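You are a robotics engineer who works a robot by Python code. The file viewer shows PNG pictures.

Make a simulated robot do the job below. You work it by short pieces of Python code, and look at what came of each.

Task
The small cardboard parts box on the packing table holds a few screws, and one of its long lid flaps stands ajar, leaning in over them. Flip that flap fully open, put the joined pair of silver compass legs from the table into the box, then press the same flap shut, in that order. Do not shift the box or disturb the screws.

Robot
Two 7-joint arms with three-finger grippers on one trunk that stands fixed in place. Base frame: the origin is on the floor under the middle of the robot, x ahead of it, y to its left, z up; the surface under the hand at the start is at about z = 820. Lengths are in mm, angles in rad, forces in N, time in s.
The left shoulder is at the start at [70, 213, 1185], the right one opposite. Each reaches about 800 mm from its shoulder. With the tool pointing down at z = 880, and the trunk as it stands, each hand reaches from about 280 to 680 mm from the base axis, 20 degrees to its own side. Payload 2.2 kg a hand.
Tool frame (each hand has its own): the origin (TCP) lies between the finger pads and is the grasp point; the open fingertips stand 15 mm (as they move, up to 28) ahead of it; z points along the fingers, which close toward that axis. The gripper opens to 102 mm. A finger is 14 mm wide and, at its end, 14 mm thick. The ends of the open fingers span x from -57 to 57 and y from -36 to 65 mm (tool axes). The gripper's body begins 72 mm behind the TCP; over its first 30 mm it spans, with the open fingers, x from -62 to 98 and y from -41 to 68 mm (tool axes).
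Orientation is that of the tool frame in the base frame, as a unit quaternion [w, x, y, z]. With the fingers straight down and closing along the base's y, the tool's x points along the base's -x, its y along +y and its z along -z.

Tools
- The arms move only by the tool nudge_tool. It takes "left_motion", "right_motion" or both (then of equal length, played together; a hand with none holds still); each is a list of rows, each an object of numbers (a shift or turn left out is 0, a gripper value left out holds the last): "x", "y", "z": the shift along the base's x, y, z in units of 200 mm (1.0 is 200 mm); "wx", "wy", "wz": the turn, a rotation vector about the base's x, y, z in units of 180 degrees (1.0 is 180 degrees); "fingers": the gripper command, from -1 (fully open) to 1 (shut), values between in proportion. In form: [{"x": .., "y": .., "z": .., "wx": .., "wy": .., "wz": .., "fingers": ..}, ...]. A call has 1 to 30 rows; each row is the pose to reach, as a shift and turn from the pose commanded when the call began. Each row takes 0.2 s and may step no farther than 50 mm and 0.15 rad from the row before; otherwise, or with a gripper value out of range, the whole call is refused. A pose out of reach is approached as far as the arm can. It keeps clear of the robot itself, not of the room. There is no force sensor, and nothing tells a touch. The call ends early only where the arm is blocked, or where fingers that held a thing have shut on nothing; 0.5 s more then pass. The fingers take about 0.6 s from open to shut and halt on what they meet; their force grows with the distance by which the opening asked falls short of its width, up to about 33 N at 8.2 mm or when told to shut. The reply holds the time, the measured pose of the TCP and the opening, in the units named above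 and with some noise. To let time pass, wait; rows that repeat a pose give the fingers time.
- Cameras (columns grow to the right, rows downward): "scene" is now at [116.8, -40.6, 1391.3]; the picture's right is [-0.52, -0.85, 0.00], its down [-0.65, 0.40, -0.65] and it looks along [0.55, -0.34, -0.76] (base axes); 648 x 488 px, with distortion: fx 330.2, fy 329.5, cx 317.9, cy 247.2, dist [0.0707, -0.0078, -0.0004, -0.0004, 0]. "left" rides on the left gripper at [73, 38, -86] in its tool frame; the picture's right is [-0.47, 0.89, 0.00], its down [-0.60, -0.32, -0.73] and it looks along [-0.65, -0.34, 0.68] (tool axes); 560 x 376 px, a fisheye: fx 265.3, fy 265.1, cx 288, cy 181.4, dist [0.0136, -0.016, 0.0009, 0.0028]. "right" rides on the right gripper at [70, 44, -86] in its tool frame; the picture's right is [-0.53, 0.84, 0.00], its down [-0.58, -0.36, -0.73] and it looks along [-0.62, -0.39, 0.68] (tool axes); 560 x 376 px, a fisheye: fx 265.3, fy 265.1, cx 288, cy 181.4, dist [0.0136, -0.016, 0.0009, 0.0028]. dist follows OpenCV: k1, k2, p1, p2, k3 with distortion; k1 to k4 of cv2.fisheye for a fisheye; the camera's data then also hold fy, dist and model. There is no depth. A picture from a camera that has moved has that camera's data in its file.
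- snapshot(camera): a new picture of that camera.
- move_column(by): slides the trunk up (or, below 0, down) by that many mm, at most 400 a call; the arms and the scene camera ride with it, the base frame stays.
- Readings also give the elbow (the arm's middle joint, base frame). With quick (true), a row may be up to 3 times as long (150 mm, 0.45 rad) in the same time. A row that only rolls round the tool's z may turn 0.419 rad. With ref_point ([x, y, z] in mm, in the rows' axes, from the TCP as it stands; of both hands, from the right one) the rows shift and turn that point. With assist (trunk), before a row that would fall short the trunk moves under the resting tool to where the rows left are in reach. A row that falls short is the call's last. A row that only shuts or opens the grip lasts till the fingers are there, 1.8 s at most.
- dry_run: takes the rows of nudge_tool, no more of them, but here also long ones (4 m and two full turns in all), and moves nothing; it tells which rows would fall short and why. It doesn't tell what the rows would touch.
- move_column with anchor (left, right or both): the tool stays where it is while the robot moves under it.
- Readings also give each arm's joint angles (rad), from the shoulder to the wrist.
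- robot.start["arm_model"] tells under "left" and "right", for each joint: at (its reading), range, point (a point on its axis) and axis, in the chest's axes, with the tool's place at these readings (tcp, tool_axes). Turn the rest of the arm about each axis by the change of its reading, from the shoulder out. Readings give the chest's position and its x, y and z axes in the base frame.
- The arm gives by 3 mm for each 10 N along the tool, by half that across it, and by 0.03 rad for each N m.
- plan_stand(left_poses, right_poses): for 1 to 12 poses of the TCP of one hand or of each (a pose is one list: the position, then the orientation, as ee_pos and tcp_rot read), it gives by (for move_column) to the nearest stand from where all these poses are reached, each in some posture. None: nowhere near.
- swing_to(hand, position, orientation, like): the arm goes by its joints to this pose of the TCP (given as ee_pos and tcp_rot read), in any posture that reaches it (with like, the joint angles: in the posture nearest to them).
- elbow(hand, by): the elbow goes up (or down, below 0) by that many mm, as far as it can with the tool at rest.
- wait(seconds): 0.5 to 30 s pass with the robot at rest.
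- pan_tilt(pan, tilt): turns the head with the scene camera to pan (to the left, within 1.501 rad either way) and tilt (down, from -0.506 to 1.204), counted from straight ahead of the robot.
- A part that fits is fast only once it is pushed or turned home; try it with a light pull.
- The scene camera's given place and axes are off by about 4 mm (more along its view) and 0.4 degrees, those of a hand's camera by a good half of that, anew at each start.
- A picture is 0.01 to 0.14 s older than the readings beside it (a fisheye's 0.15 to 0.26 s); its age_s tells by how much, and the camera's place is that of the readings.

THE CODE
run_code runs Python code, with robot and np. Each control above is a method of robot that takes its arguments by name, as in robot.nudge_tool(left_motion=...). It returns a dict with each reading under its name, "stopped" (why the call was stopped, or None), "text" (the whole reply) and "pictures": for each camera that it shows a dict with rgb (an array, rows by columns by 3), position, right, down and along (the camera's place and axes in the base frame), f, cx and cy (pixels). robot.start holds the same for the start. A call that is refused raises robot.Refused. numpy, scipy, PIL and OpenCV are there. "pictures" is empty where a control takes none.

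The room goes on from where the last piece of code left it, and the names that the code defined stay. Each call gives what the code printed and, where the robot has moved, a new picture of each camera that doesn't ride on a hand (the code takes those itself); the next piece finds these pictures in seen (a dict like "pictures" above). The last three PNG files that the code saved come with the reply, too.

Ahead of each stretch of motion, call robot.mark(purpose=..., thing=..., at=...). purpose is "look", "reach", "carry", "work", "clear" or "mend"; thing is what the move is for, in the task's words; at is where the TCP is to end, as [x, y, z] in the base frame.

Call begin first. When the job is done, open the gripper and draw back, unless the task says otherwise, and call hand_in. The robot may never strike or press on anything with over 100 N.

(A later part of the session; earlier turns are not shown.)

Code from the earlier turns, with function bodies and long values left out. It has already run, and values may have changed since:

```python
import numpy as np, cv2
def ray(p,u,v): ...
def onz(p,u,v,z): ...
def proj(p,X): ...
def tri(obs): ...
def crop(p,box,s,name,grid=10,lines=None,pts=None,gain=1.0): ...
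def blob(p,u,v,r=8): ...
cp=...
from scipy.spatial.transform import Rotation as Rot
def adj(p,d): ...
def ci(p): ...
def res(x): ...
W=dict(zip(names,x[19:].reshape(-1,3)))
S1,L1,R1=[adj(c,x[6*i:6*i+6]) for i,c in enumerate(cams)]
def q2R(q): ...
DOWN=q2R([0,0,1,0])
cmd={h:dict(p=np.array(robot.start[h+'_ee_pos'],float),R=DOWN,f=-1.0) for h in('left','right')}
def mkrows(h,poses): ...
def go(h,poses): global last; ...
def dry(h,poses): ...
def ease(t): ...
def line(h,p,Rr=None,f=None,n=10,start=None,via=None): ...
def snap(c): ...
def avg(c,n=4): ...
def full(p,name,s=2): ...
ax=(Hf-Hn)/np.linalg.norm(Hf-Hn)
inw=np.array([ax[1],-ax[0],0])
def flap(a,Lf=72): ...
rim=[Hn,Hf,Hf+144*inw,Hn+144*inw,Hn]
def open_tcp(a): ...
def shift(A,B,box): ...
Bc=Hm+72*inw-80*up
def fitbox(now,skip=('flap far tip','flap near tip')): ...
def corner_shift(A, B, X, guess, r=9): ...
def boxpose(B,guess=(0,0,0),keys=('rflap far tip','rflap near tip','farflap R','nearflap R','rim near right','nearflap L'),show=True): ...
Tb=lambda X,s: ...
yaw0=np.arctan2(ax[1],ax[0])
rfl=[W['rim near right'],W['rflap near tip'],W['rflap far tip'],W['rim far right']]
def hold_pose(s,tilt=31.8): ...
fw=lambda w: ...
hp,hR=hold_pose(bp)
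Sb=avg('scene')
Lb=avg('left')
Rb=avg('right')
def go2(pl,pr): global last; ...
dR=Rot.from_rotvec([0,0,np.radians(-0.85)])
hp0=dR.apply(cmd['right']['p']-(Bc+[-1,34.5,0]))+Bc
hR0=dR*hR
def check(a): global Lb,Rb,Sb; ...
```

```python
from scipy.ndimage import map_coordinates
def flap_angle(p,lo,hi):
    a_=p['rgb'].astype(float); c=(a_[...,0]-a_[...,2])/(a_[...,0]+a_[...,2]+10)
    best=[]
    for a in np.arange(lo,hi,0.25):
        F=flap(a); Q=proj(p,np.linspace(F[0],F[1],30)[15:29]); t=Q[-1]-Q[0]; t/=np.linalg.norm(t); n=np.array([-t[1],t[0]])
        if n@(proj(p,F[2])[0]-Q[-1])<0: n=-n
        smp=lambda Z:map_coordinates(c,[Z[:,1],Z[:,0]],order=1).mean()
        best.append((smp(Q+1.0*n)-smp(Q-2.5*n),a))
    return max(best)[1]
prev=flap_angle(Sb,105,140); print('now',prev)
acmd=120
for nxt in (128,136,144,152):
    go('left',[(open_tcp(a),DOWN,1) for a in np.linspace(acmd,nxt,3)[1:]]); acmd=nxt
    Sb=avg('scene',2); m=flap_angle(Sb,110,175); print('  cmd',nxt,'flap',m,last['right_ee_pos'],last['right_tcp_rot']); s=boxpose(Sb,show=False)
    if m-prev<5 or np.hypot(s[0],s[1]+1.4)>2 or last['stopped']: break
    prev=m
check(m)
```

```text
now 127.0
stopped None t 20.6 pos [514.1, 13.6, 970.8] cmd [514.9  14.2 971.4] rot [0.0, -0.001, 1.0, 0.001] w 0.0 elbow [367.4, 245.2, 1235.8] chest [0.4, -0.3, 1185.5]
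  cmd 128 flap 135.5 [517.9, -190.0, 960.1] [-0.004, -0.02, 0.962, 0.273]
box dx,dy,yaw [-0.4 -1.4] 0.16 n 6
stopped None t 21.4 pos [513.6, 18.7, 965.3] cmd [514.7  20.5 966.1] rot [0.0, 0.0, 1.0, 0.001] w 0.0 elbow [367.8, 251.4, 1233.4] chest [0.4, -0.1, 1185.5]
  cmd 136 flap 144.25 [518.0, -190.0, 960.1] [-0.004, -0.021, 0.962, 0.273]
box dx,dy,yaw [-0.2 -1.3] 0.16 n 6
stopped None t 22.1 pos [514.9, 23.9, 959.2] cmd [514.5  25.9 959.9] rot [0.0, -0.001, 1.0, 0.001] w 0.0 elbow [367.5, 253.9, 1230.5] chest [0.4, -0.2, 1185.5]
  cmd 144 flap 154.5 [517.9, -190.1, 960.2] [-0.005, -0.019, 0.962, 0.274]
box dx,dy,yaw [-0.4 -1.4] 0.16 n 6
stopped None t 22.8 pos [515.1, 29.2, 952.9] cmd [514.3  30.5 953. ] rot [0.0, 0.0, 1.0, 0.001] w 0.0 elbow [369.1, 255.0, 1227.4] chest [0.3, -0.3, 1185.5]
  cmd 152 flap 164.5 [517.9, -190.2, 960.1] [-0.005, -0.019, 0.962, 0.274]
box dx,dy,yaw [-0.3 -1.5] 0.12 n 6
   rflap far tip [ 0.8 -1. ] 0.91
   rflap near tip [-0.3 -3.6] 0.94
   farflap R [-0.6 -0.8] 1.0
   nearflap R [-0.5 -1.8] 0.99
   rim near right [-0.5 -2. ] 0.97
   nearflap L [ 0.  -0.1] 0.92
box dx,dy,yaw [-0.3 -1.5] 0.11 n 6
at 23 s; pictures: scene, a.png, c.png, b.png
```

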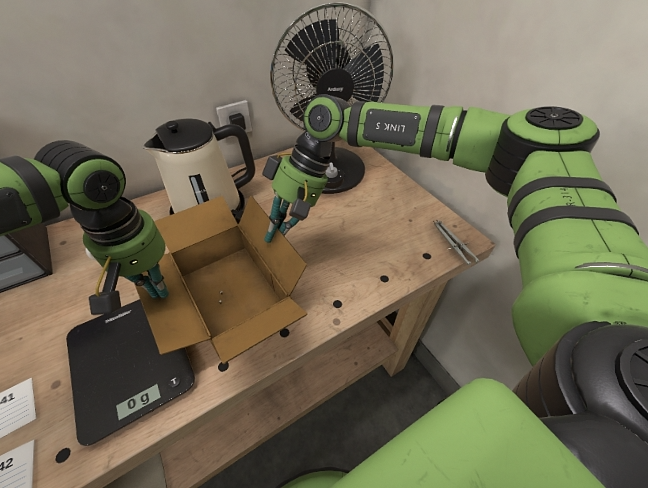

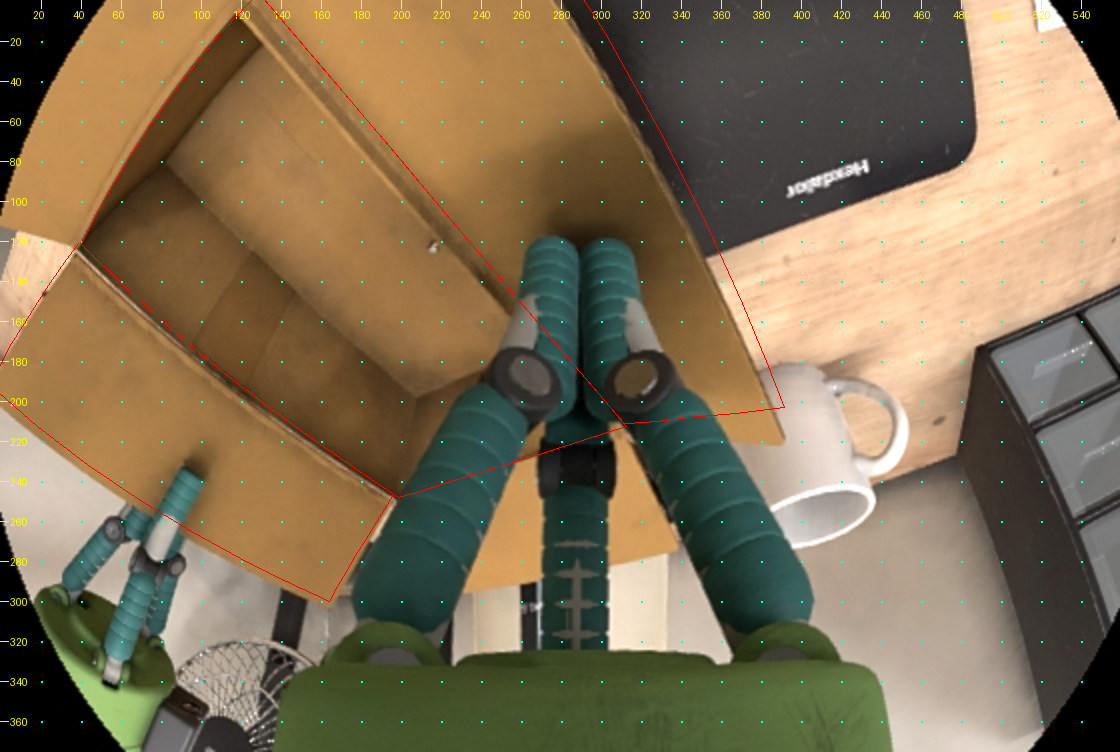

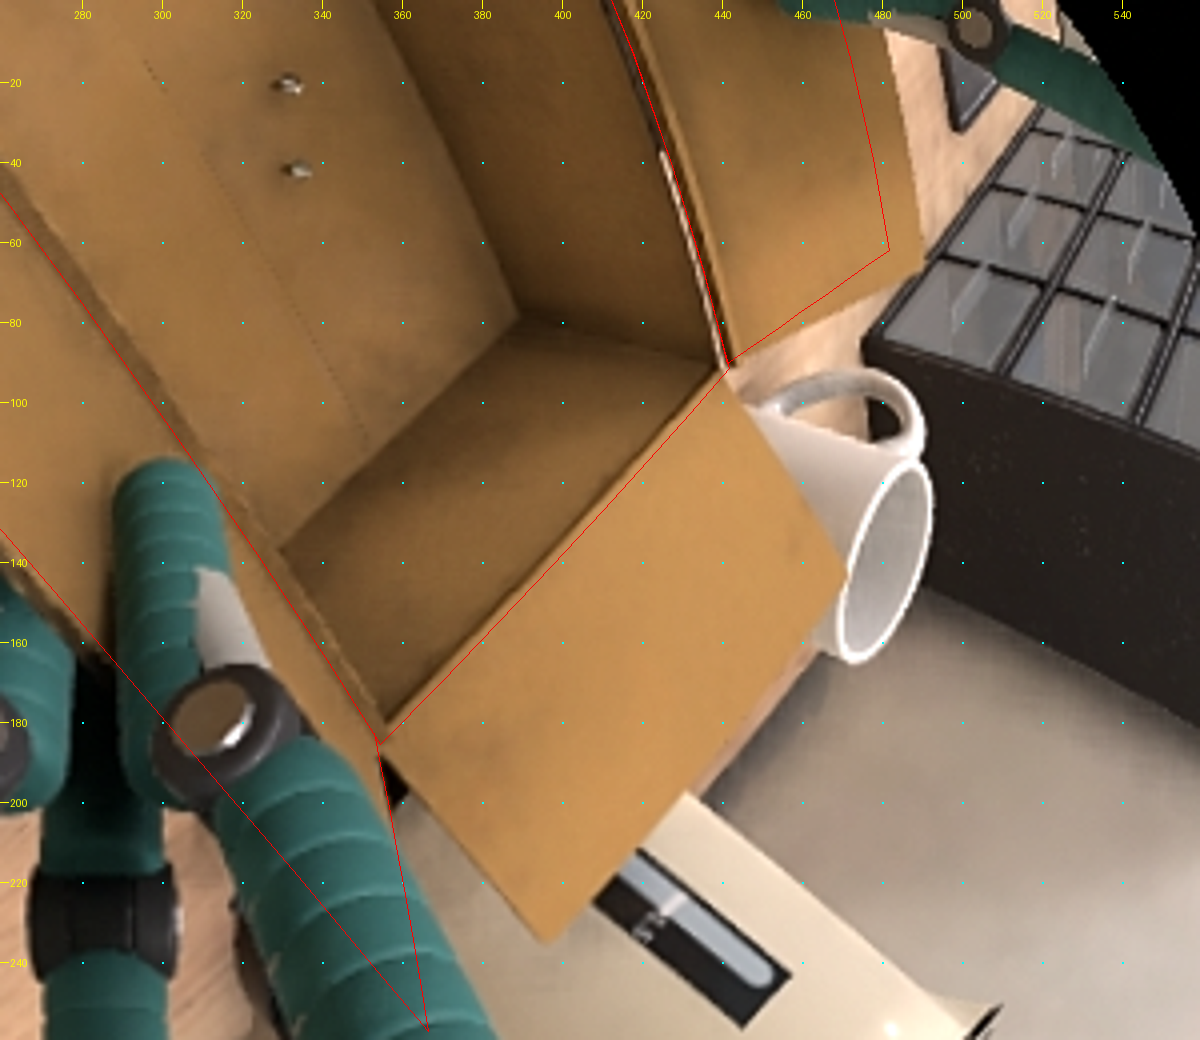

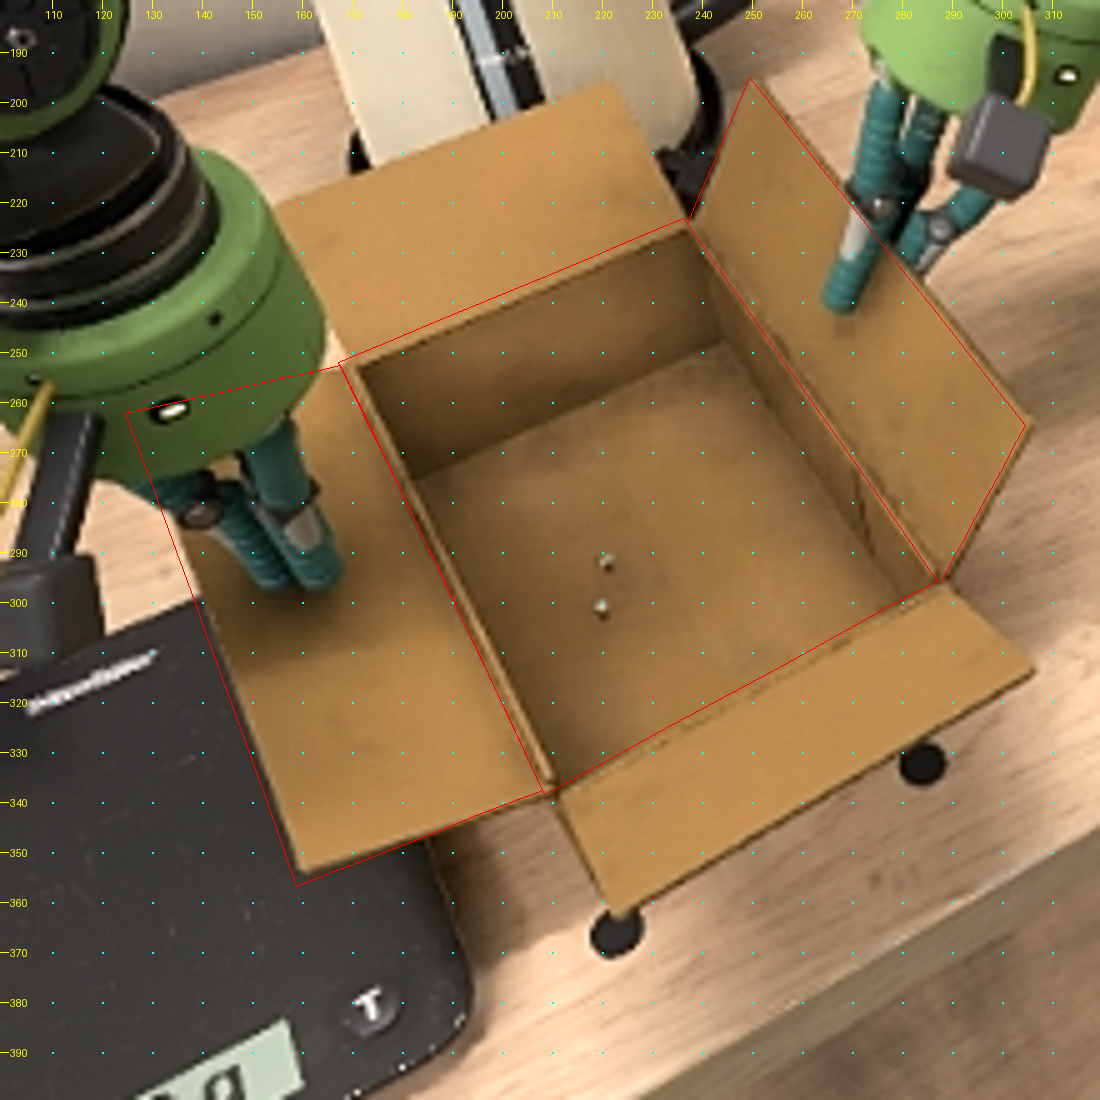

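```python
def tip_angle(p,u,v,end=2):
    o,d=ray(p,u,v); H=flap(0)[3 if end==2 else 0]; X=o+d*((H-o)@ax)/(d@ax)-H
    return round(float(np.degrees(np.arctan2(X[2],X@inw))%360),1),round(float(np.linalg.norm(X)),1)
print(tip_angle(Rb,490.5,67),tip_angle(Lb,391,221),tip_angle(Sb,160,353.5,1))
def edge_u(p,v):
    a_=p['rgb'].astype(float)[v-2:v+3].mean(0); c=(a_[:,0]-a_[:,2])/(a_[:,0]+a_[:,2]+10)
    for u in range(448,520):
        if c[u]<0.33: return u-(0.33-c[u])/(c[u-1]-c[u])
def ang_right(p,v=45):
    u=edge_u(p,v); out=[]
    for a in np.arange(135,200,0.25):
        F=flap(a); Q=proj(p,np.linspace((F[1]+F[2])/2,F[2],20)); out.append((abs(np.interp(v,Q[:,1],Q[:,0])-u),a))
    return min(out)[1]
prev=ang_right(Rb); print('now',prev)
for nxt in (160,168,176):
    go('left',[(open_tcp(a),DOWN,1) for a in np.linspace(acmd,nxt,3)[1:]]); acmd=nxt
    Sb=avg('scene',2); Rb=avg('right',2); m=ang_right(Rb); print('  cmd',nxt,'flap',m,last['right_ee_pos'],last['right_tcp_rot']); s=boxpose(Sb,show=False)
    if m-prev<6 or np.hypot(s[0],s[1]+1.4)>2 or last['stopped']: break
    prev=m
check(m)
```

```text
(152.3, 71.8) (152.1, 73.4) (158.5, 70.3)
now 152.0
stopped None t 23.6 pos [514.1, 33.1, 946.0] cmd [514.2  34.  945.6] rot [0.0, -0.001, 1.0, 0.001] w 0.0 elbow [368.7, 261.2, 1224.9] chest [0.4, -0.2, 1185.5]
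  cmd 160 flap 162.5 [517.9, -190.1, 960.1] [-0.005, -0.02, 0.961, 0.274]
box dx,dy,yaw [-0.4 -1.5] 0.21 n 6
stopped None t 24.3 pos [513.5, 35.1, 938.5] cmd [514.1  36.5 937.7] rot [0.0, 0.0, 1.0, 0.001] w 0.0 elbow [368.7, 261.6, 1217.7] chest [0.4, -0.3, 1185.5]
  cmd 168 flap 168.75 [517.9, -190.1, 960.2] [-0.005, -0.02, 0.961, 0.274]
box dx,dy,yaw [-0.4 -1.5] 0.19 n 6
stopped None t 25.1 pos [514.1, 36.5, 929.5] cmd [514.   37.8 929.6] rot [0.0, -0.001, 1.0, 0.001] w 0.0 elbow [368.4, 265.4, 1217.8] chest [0.3, -0.3, 1185.5]
  cmd 176 flap 180.0 [517.9, -190.2, 960.1] [-0.005, -0.02, 0.961, 0.274]
box dx,dy,yaw [-0.6 -1.5] 0.21 n 6
   rflap far tip [ 0.8 -1. ] 0.92
   rflap near tip [-0.5 -3.9] 0.94
   farflap R [-1.  -0.3] 1.0
   nearflap R [-0.7 -2.1] 0.99
   rim near right [-0.7 -2.4] 0.97
   nearflap L [-0.3 -0. ] 0.89
box dx,dy,yaw [-0.6 -1.5] 0.19 n 6
at 25 s; pictures: scene, a.png, c.png, b.png
```

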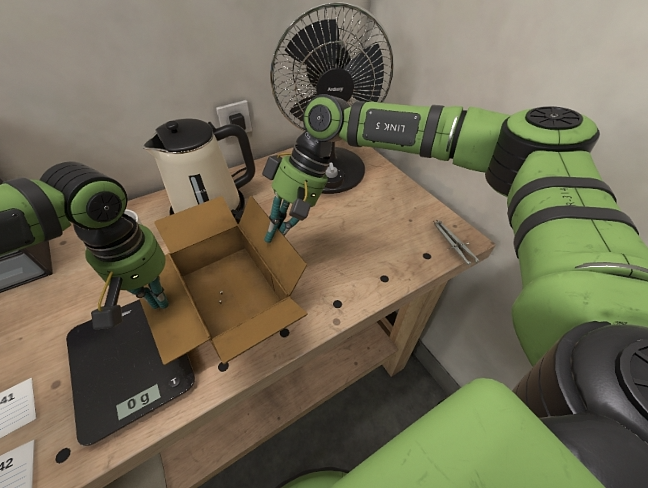

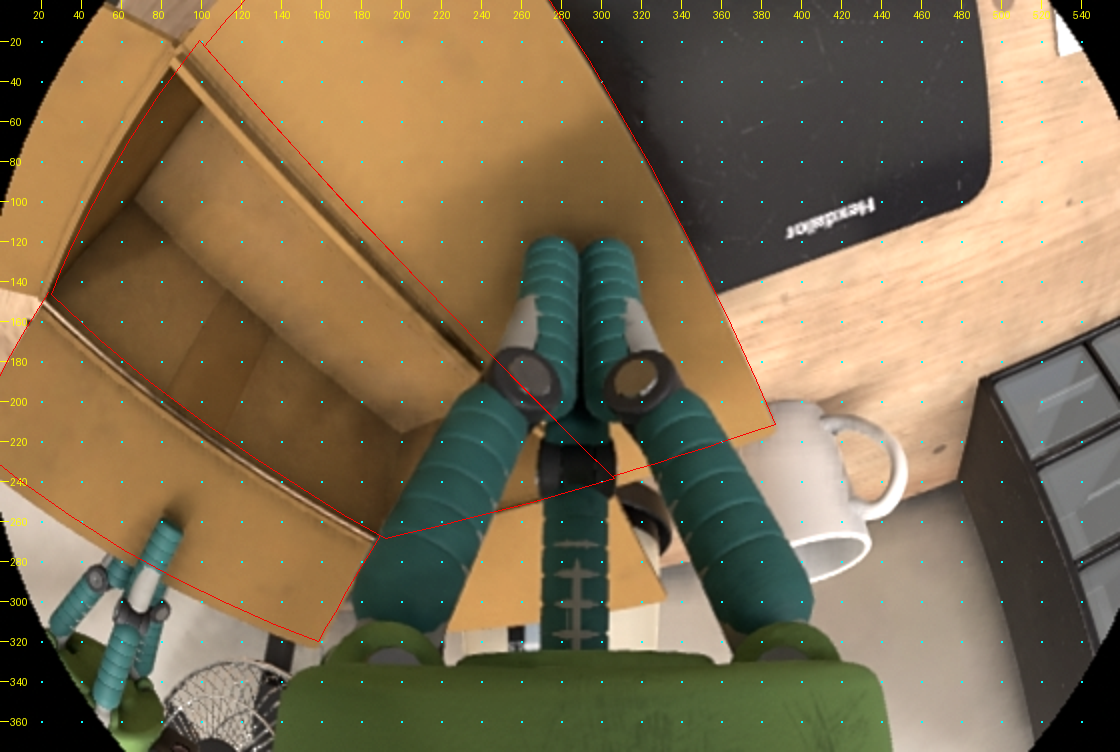

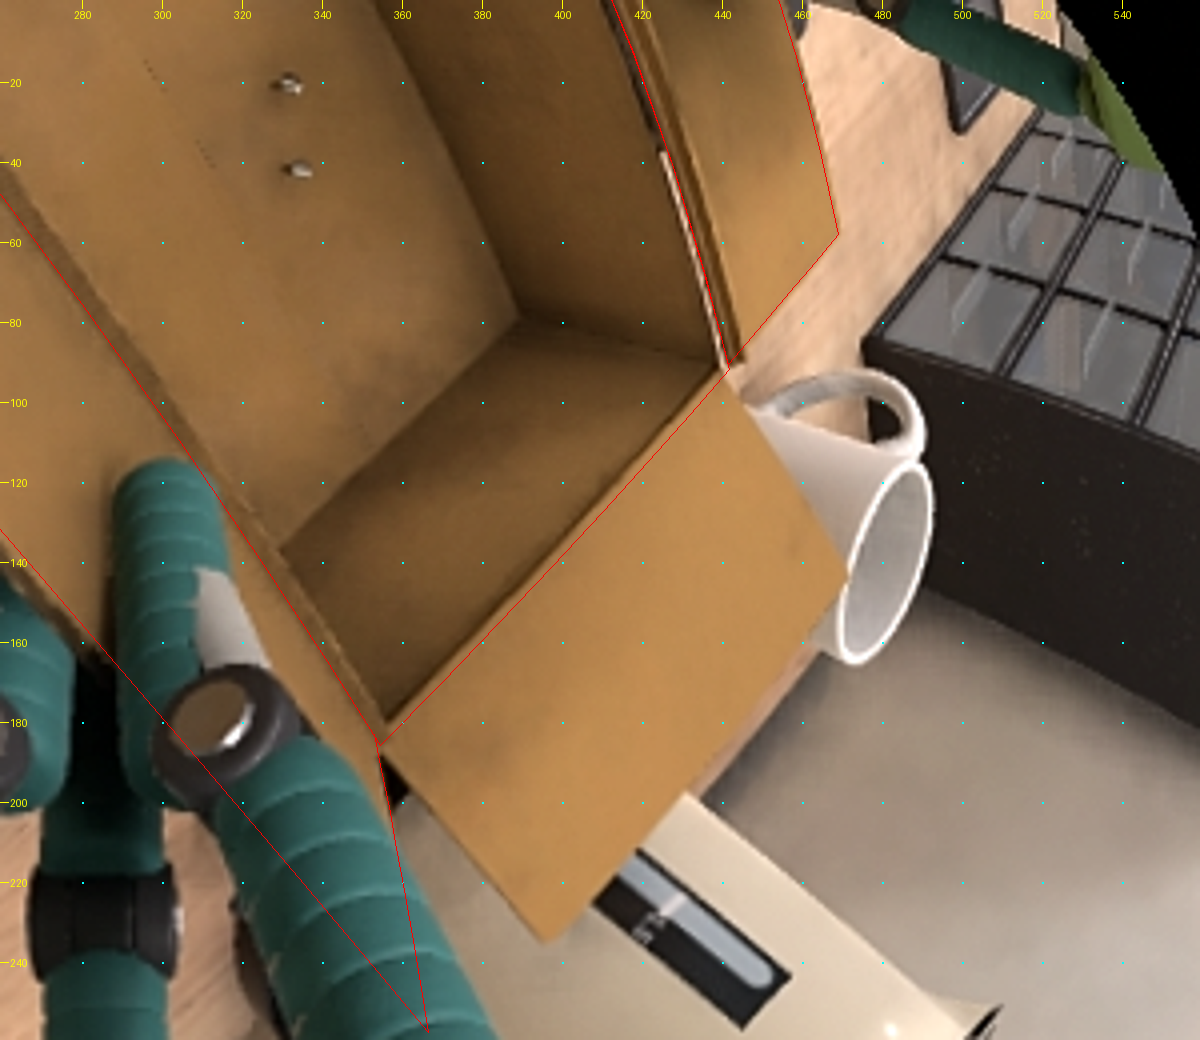

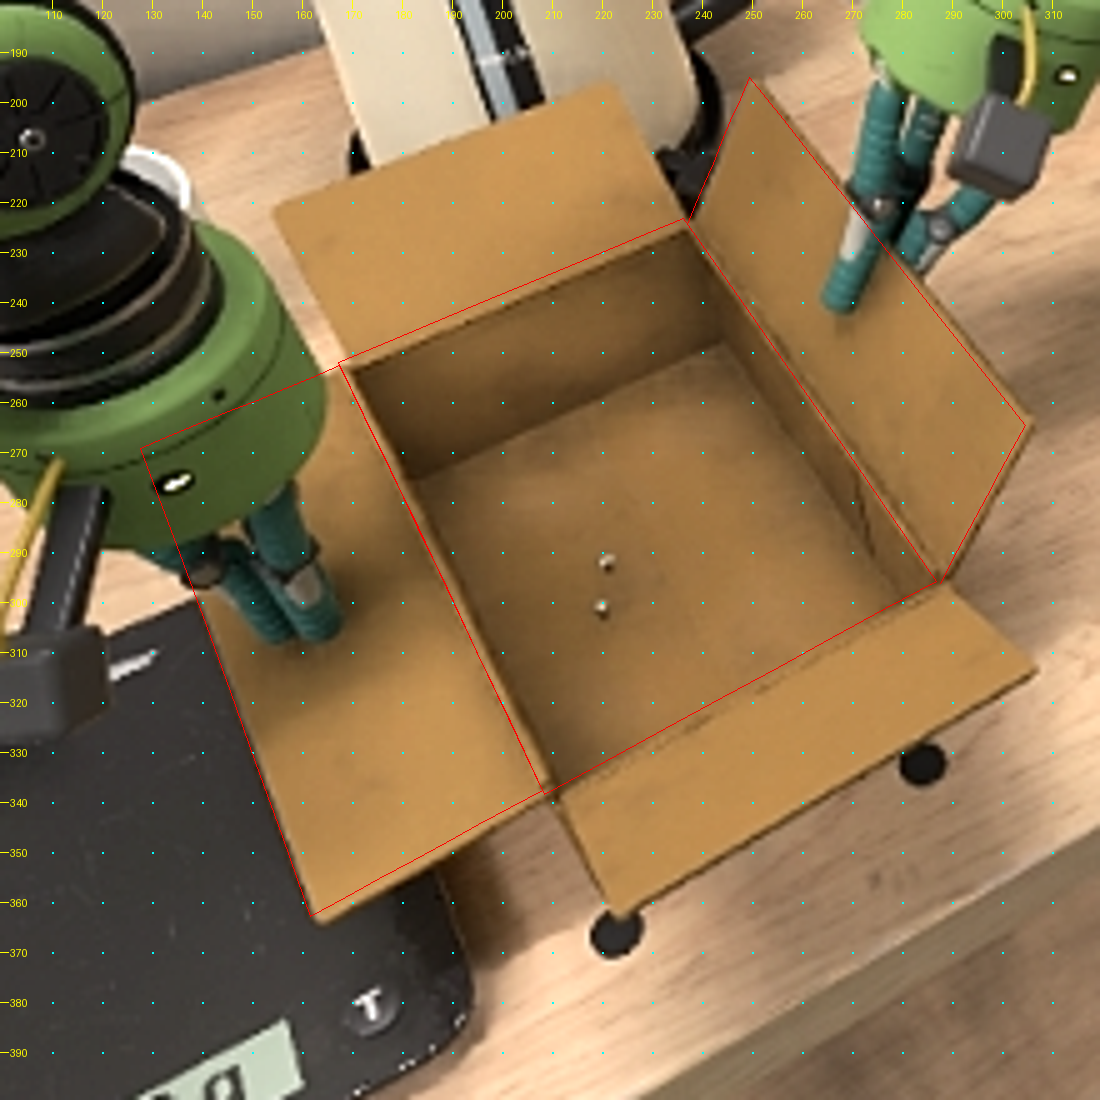

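```python
def tiltL(t): return Rot.from_rotvec([0,0,yaw0])*Rot.from_rotvec([-np.radians(t),0,0])*DOWN
print('scale top',tri([(S1,118,316),(L1,306,53.5),(Lb,415,108.5)]),'cabinet',onz(S1,52,273,817),onz(S1,0,292,817))
pl=line('left',[513,112,915],tiltL(45),n=11,via=[[514,45,965],[513,115,965]])
back=hp0-hR0.apply([0,0,55])
pr=[(hp0,hR0,1.0)]*2+[(hp0,hR0,fw(w)) for w in (14,30,46)]
pr+=line('right',back,n=6,start=pr[-1])
dry('left',pl)
robot.mark(purpose='clear',thing='ajar long lid flap',at=[513,112,915])
go2(pl,pr)
check(180)
```

```text
scale top (array([583.6, 122.1, 828.6]), [2.1, 0.7, 2.5]) cabinet [767.7941 218.2759 817.    ] [766.411  304.1815 817.    ]
every row is in reach
left stopped None t 27.8 pos [511.9, 111.3, 912.7] cmd [513. 112. 915.] rot [0.008, -0.016, 0.923, -0.384] w 0.0 elbow [285.7, 422.8, 1130.9]
right stopped None t 27.8 pos [520.5, -218.5, 1006.5] cmd [ 521.2 -218.9 1005.7] rot [-0.005, -0.02, 0.961, 0.274] w 44.0 elbow [267.8, -443.1, 1188.1]
   rflap far tip [ 0.9 -1.2] 0.93
   rflap near tip [-0.3 -3.6] 0.98
   farflap R [-0.4 -0.5] 1.0
   nearflap R [-0.6 -2.5] 0.99
   rim near right [-0.3 -2.9] 0.95
   nearflap L [ 0.  -0.3] 0.77
box dx,dy,yaw [-0.8 -2. ] 0.44 n 5
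at 28 s; pictures: scene, a.png, c.png, b.png
```

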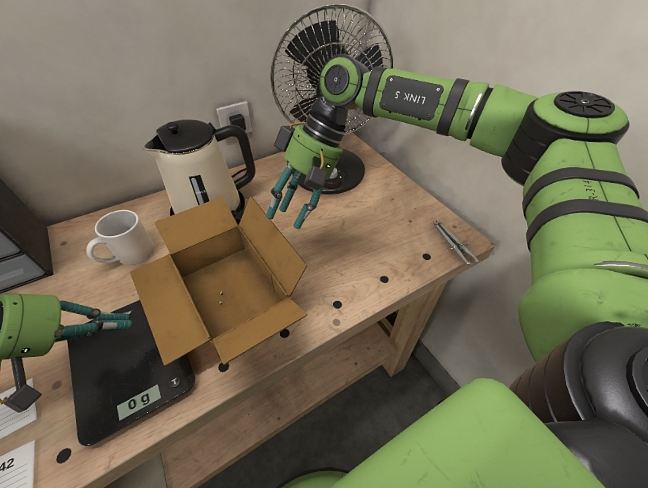

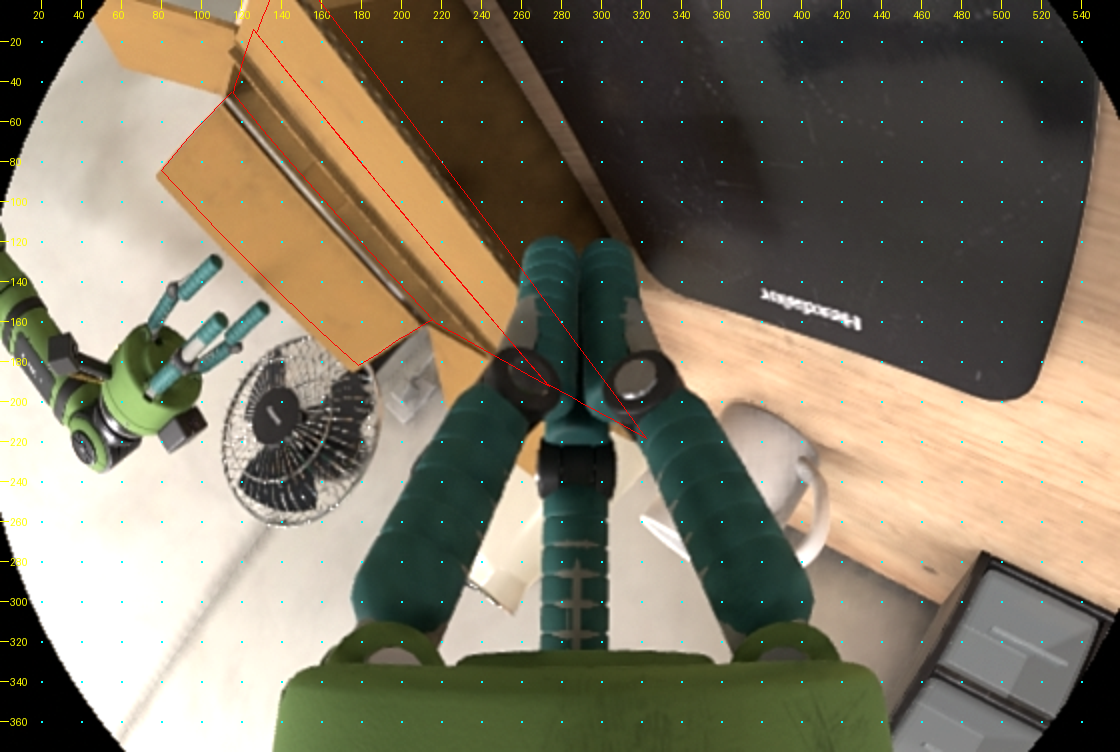

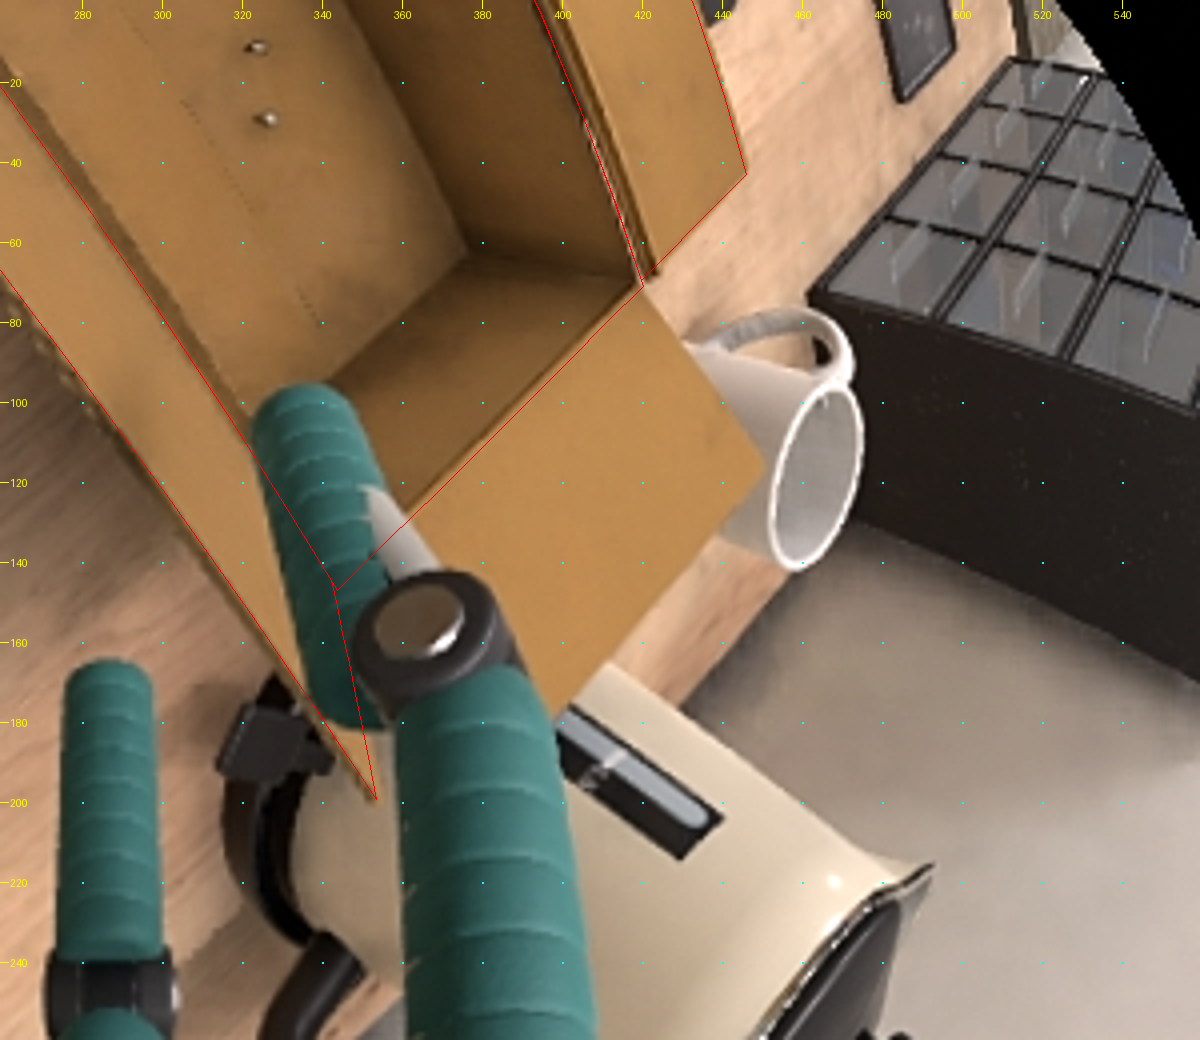

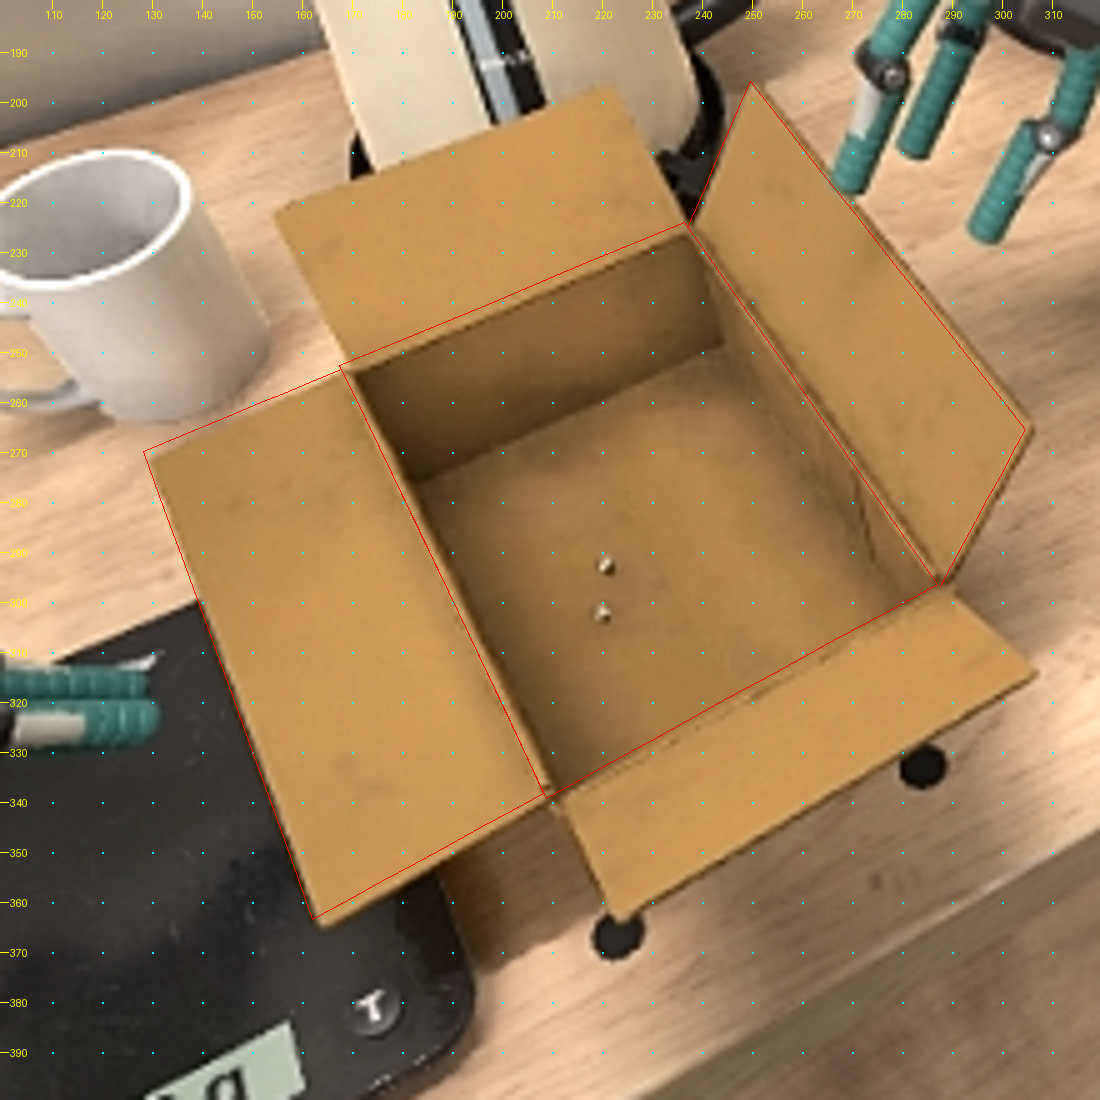

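```python
gR=Rot.from_rotvec([0,0,np.radians(-12.3)])*DOWN
ps=line('right',[413,-578,915],gR,fw(56),n=15,via=[[500,-330,1040],[413,-578,1010]])
dry('right',ps+[(np.array([413,-578,845]),gR,fw(56))])
print(max(np.linalg.norm(a[0]-b[0]) for a,b in zip(ps,ps[1:])))
robot.mark(purpose='reach',thing='joined pair of silver compass legs',at=[413,-578,848])
go('right',ps)
Rc=avg('right');Sc=avg('scene')
cpts=[W[k] for k in cp]
crop(Rc,(0,0,560,376),2,'a.png',grid=20,pts=cpts+[W['knot'],W['corner'],W['h5']],gain=1.2)
crop(Rc,(130,0,360,170),5,'b.png',pts=cpts,gain=1.2)
crop(Sc,(400,160,520,280),8,'c.png',pts=cpts,gain=1.2)
```

```text
right hand would fall short: row 9, 10, 11, 12, 13, 14, 15, 16 (row 9: joint 7 at its end (1 is at the shoulder); short by 16.0 mm and 0.017 rad; another posture of the arm reaches the last pose; with assist the robot looks for a place from which the rows are in reach)
49.15999520786098
stopped None t 30.6 pos [439.4, -488.4, 997.5] cmd [ 413. -578.  915.] rot [-0.002, 0.058, 0.992, 0.108] w 53.2 elbow [160.1, -500.2, 1176.6] chest [-0.2, 0.4, 1184.0]
at 31 s; pictures: scene, a.png, b.png, c.png
```

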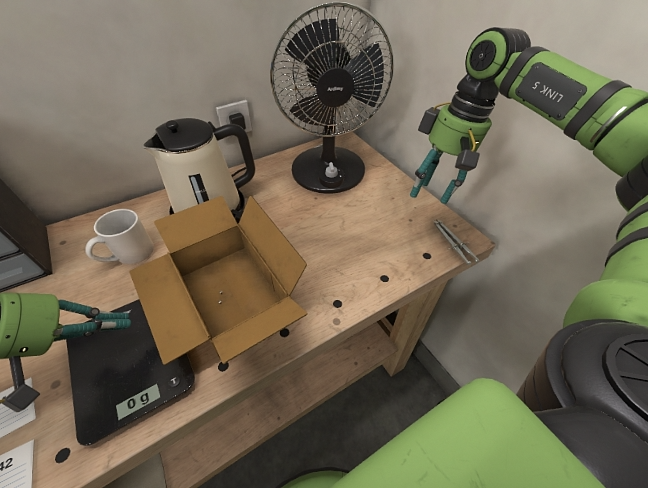

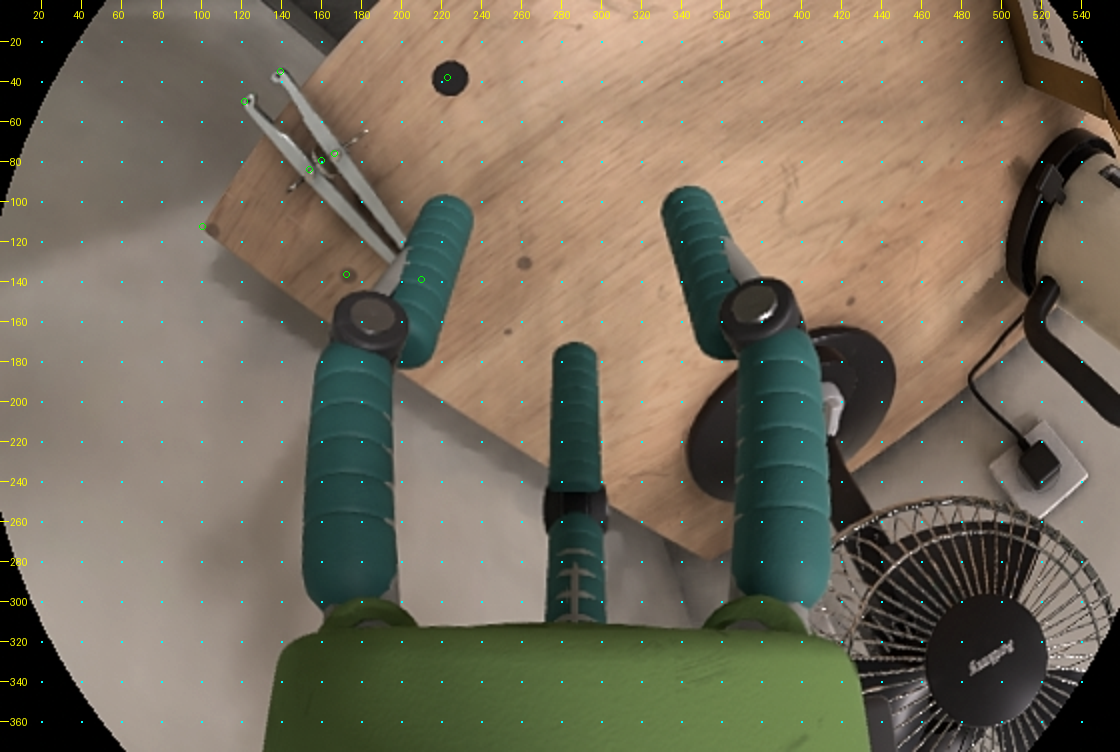

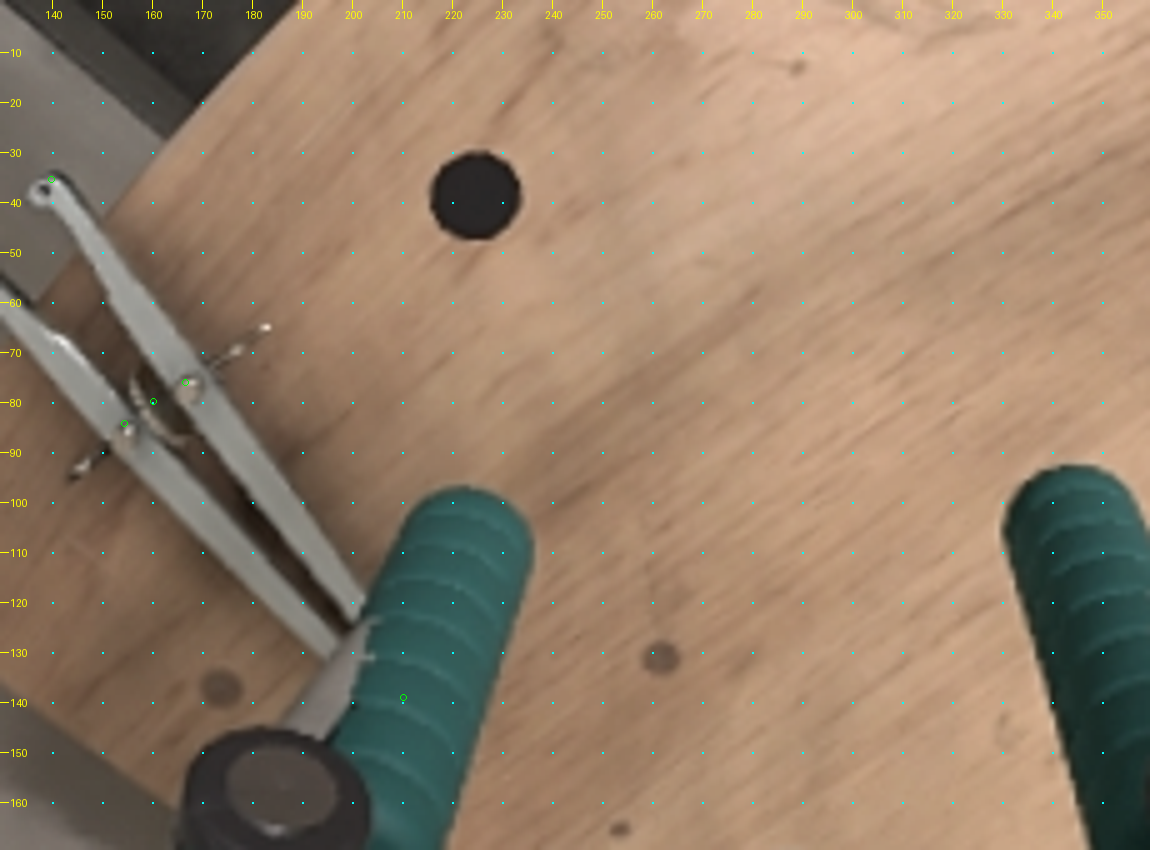

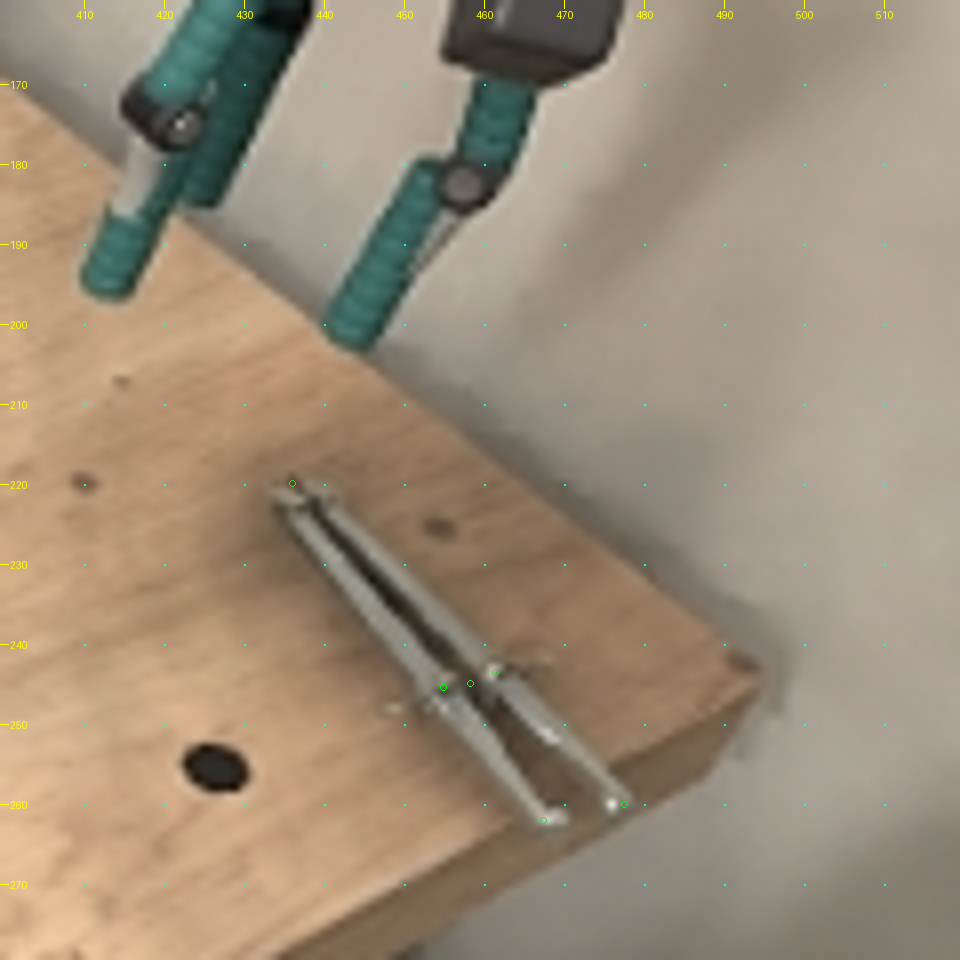

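```python
print(last['text'])
cmd['right']=dict(p=np.array(last['right_ee_pos']),R=q2R(last['right_tcp_rot']),f=fw(55))
for k,v in {'h5':[(S1,426.5,255.6),(L1,68.3,122.4),(R1,192.5,30.1),blob(Rc,224.5,38.5,13)],
 'knot':[(S1,454.5,225.5),(R1,160.5,82.2),(L1,62,148.8),(Rc,173.5,137.3)],
 'knot2':[(S1,410,219.9),(R1,211.3,85.9),(Rc,261.7,131)],
 'pivL':[(S1,454.5,245.5),(R1,159,48),(Rc,167.3,77)],'pivR':[(S1,461.5,243.5),(R1,152.5,51.5),(Rc,154.7,85.5)]}.items(): print(k,*tri(v),tri([v[0],v[-1]]))
print('spindle',onz(Rc,182.5,65,825),onz(Rc,143,95.5,825))
gR=Rot.from_rotvec([0,0,np.radians(-72.3)])*DOWN
ps=line('right',[414,-568,905],gR,fw(56),n=13,via=[[414,-568,985]])
pR=Rot.from_rotvec([0,0,np.radians(-58)])*DOWN
dry('right',ps+[(np.array([414,-568,843]),gR,0),(np.array([414,-568,980]),gR,0),(np.array([530,-100,1030]),pR,0),(np.array([530,-100,848]),pR,0)])
```

```text
clock: 30.6
left_ee_pos: [512.2, 111.5, 912.8]
left_tcp_rot: [0.008, -0.017, 0.923, -0.384]
left_width: 0.0
left_joint angles: [1.335, 0.846, -1.618, 1.545, 2.145, -0.887, 0.417]
left_elbow: [285.7, 422.8, 1130.9]
right_ee_pos: [439.4, -488.4, 997.5]
right_tcp_rot: [-0.002, 0.058, 0.992, 0.108]
right_width: 53.2
right_joint angles: [1.4, 1.354, -1.286, 1.353, -1.415, 1.669, -3.014]
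right_elbow: [160.1, -500.2, 1176.6]
right hand out of reach, approached as far as the arm can: row 9 (row 9: joint 7 at its end (1 is at the shoulder); short by 17.0 mm and 0.017 rad)
right joints allow a turn about the tool's z of: [5.934, 0.0]
trunk travel left (down, up): [-722.0, 218.0]
chest position: [-0.2, 0.4, 1184.0]
chest axes: [[1.0, 0.0, -0.0001], [0.0, 1.0, -0.0003], [0.0001, 0.0003, 1.0]]
head pan, tilt: [-0.546, 0.867]
h5 [ 394.2 -492.4  814. ] [0.5, 0.7, 0.1, 1.2] (array([ 394.7, -492.6,  813.6]), [0.8, 0.8])
knot [ 429.4 -615.3  814.6] [0.2, 0.5, 0.3, 0.8] (array([ 430.6, -617. ,  812.4]), [0.1, 0.1])
knot2 [ 500.6 -537.9  814.2] [0.6, 0.6, 1.0] (array([ 501.6, -538.5,  812.8]), [0.6, 0.6])
pivL [ 378.1 -558.   825.6] [0.4, 0.9, 0.7] (array([ 378.7, -558.6,  824.3]), [0.1, 0.1])
pivR [ 373.6 -573.   827.3] [0.4, 0.8, 0.6] (array([ 373.9, -573.8,  826.9]), [0.3, 0.3])
spindle [ 382.4756 -538.1956  825.    ] [ 370.7723 -591.8372  825.    ]
every row is in reach
at 31 s; pictures: scene
```

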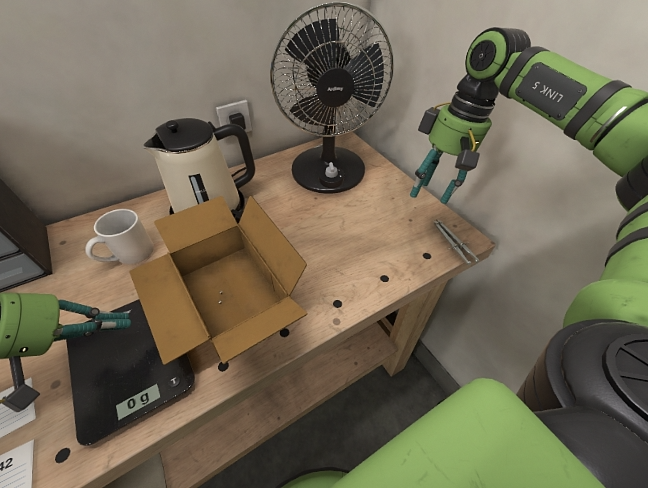

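```python
def ok(h,ps):
    t=robot.dry_run(**{h+'_motion':mkrows(h,ps)})['text']
    assert 'every row is in reach' in t,t
ps=line('right',[416,-569,895],gR,fw(56),n=13,via=[[416,-569,985]])
ok('right',ps)
robot.mark(purpose='reach',thing='joined pair of silver compass legs',at=[416,-569,844])
go('right',ps)
Rd=avg('right');Sd=avg('scene')
crop(Rd,(0,0,560,376),2,'a.png',grid=20,pts=cpts+[W['knot'],W['corner'],W['h5'],W['knot2']],gain=1.2)
crop(Rd,(140,10,400,180),5,'b.png',gain=1.2)
crop(Sd,(400,160,520,280),8,'c.png',pts=cpts,gain=1.2)
```

```text
stopped None t 33.5 pos [420.6, -568.4, 893.0] cmd [ 416. -569.  895.] rot [-0.002, 0.592, 0.806, -0.002] w 53.2 elbow [150.9, -504.5, 1160.4] chest [-0.2, -0.0, 1184.0]
at 33 s; pictures: scene, a.png, b.png, c.png
```

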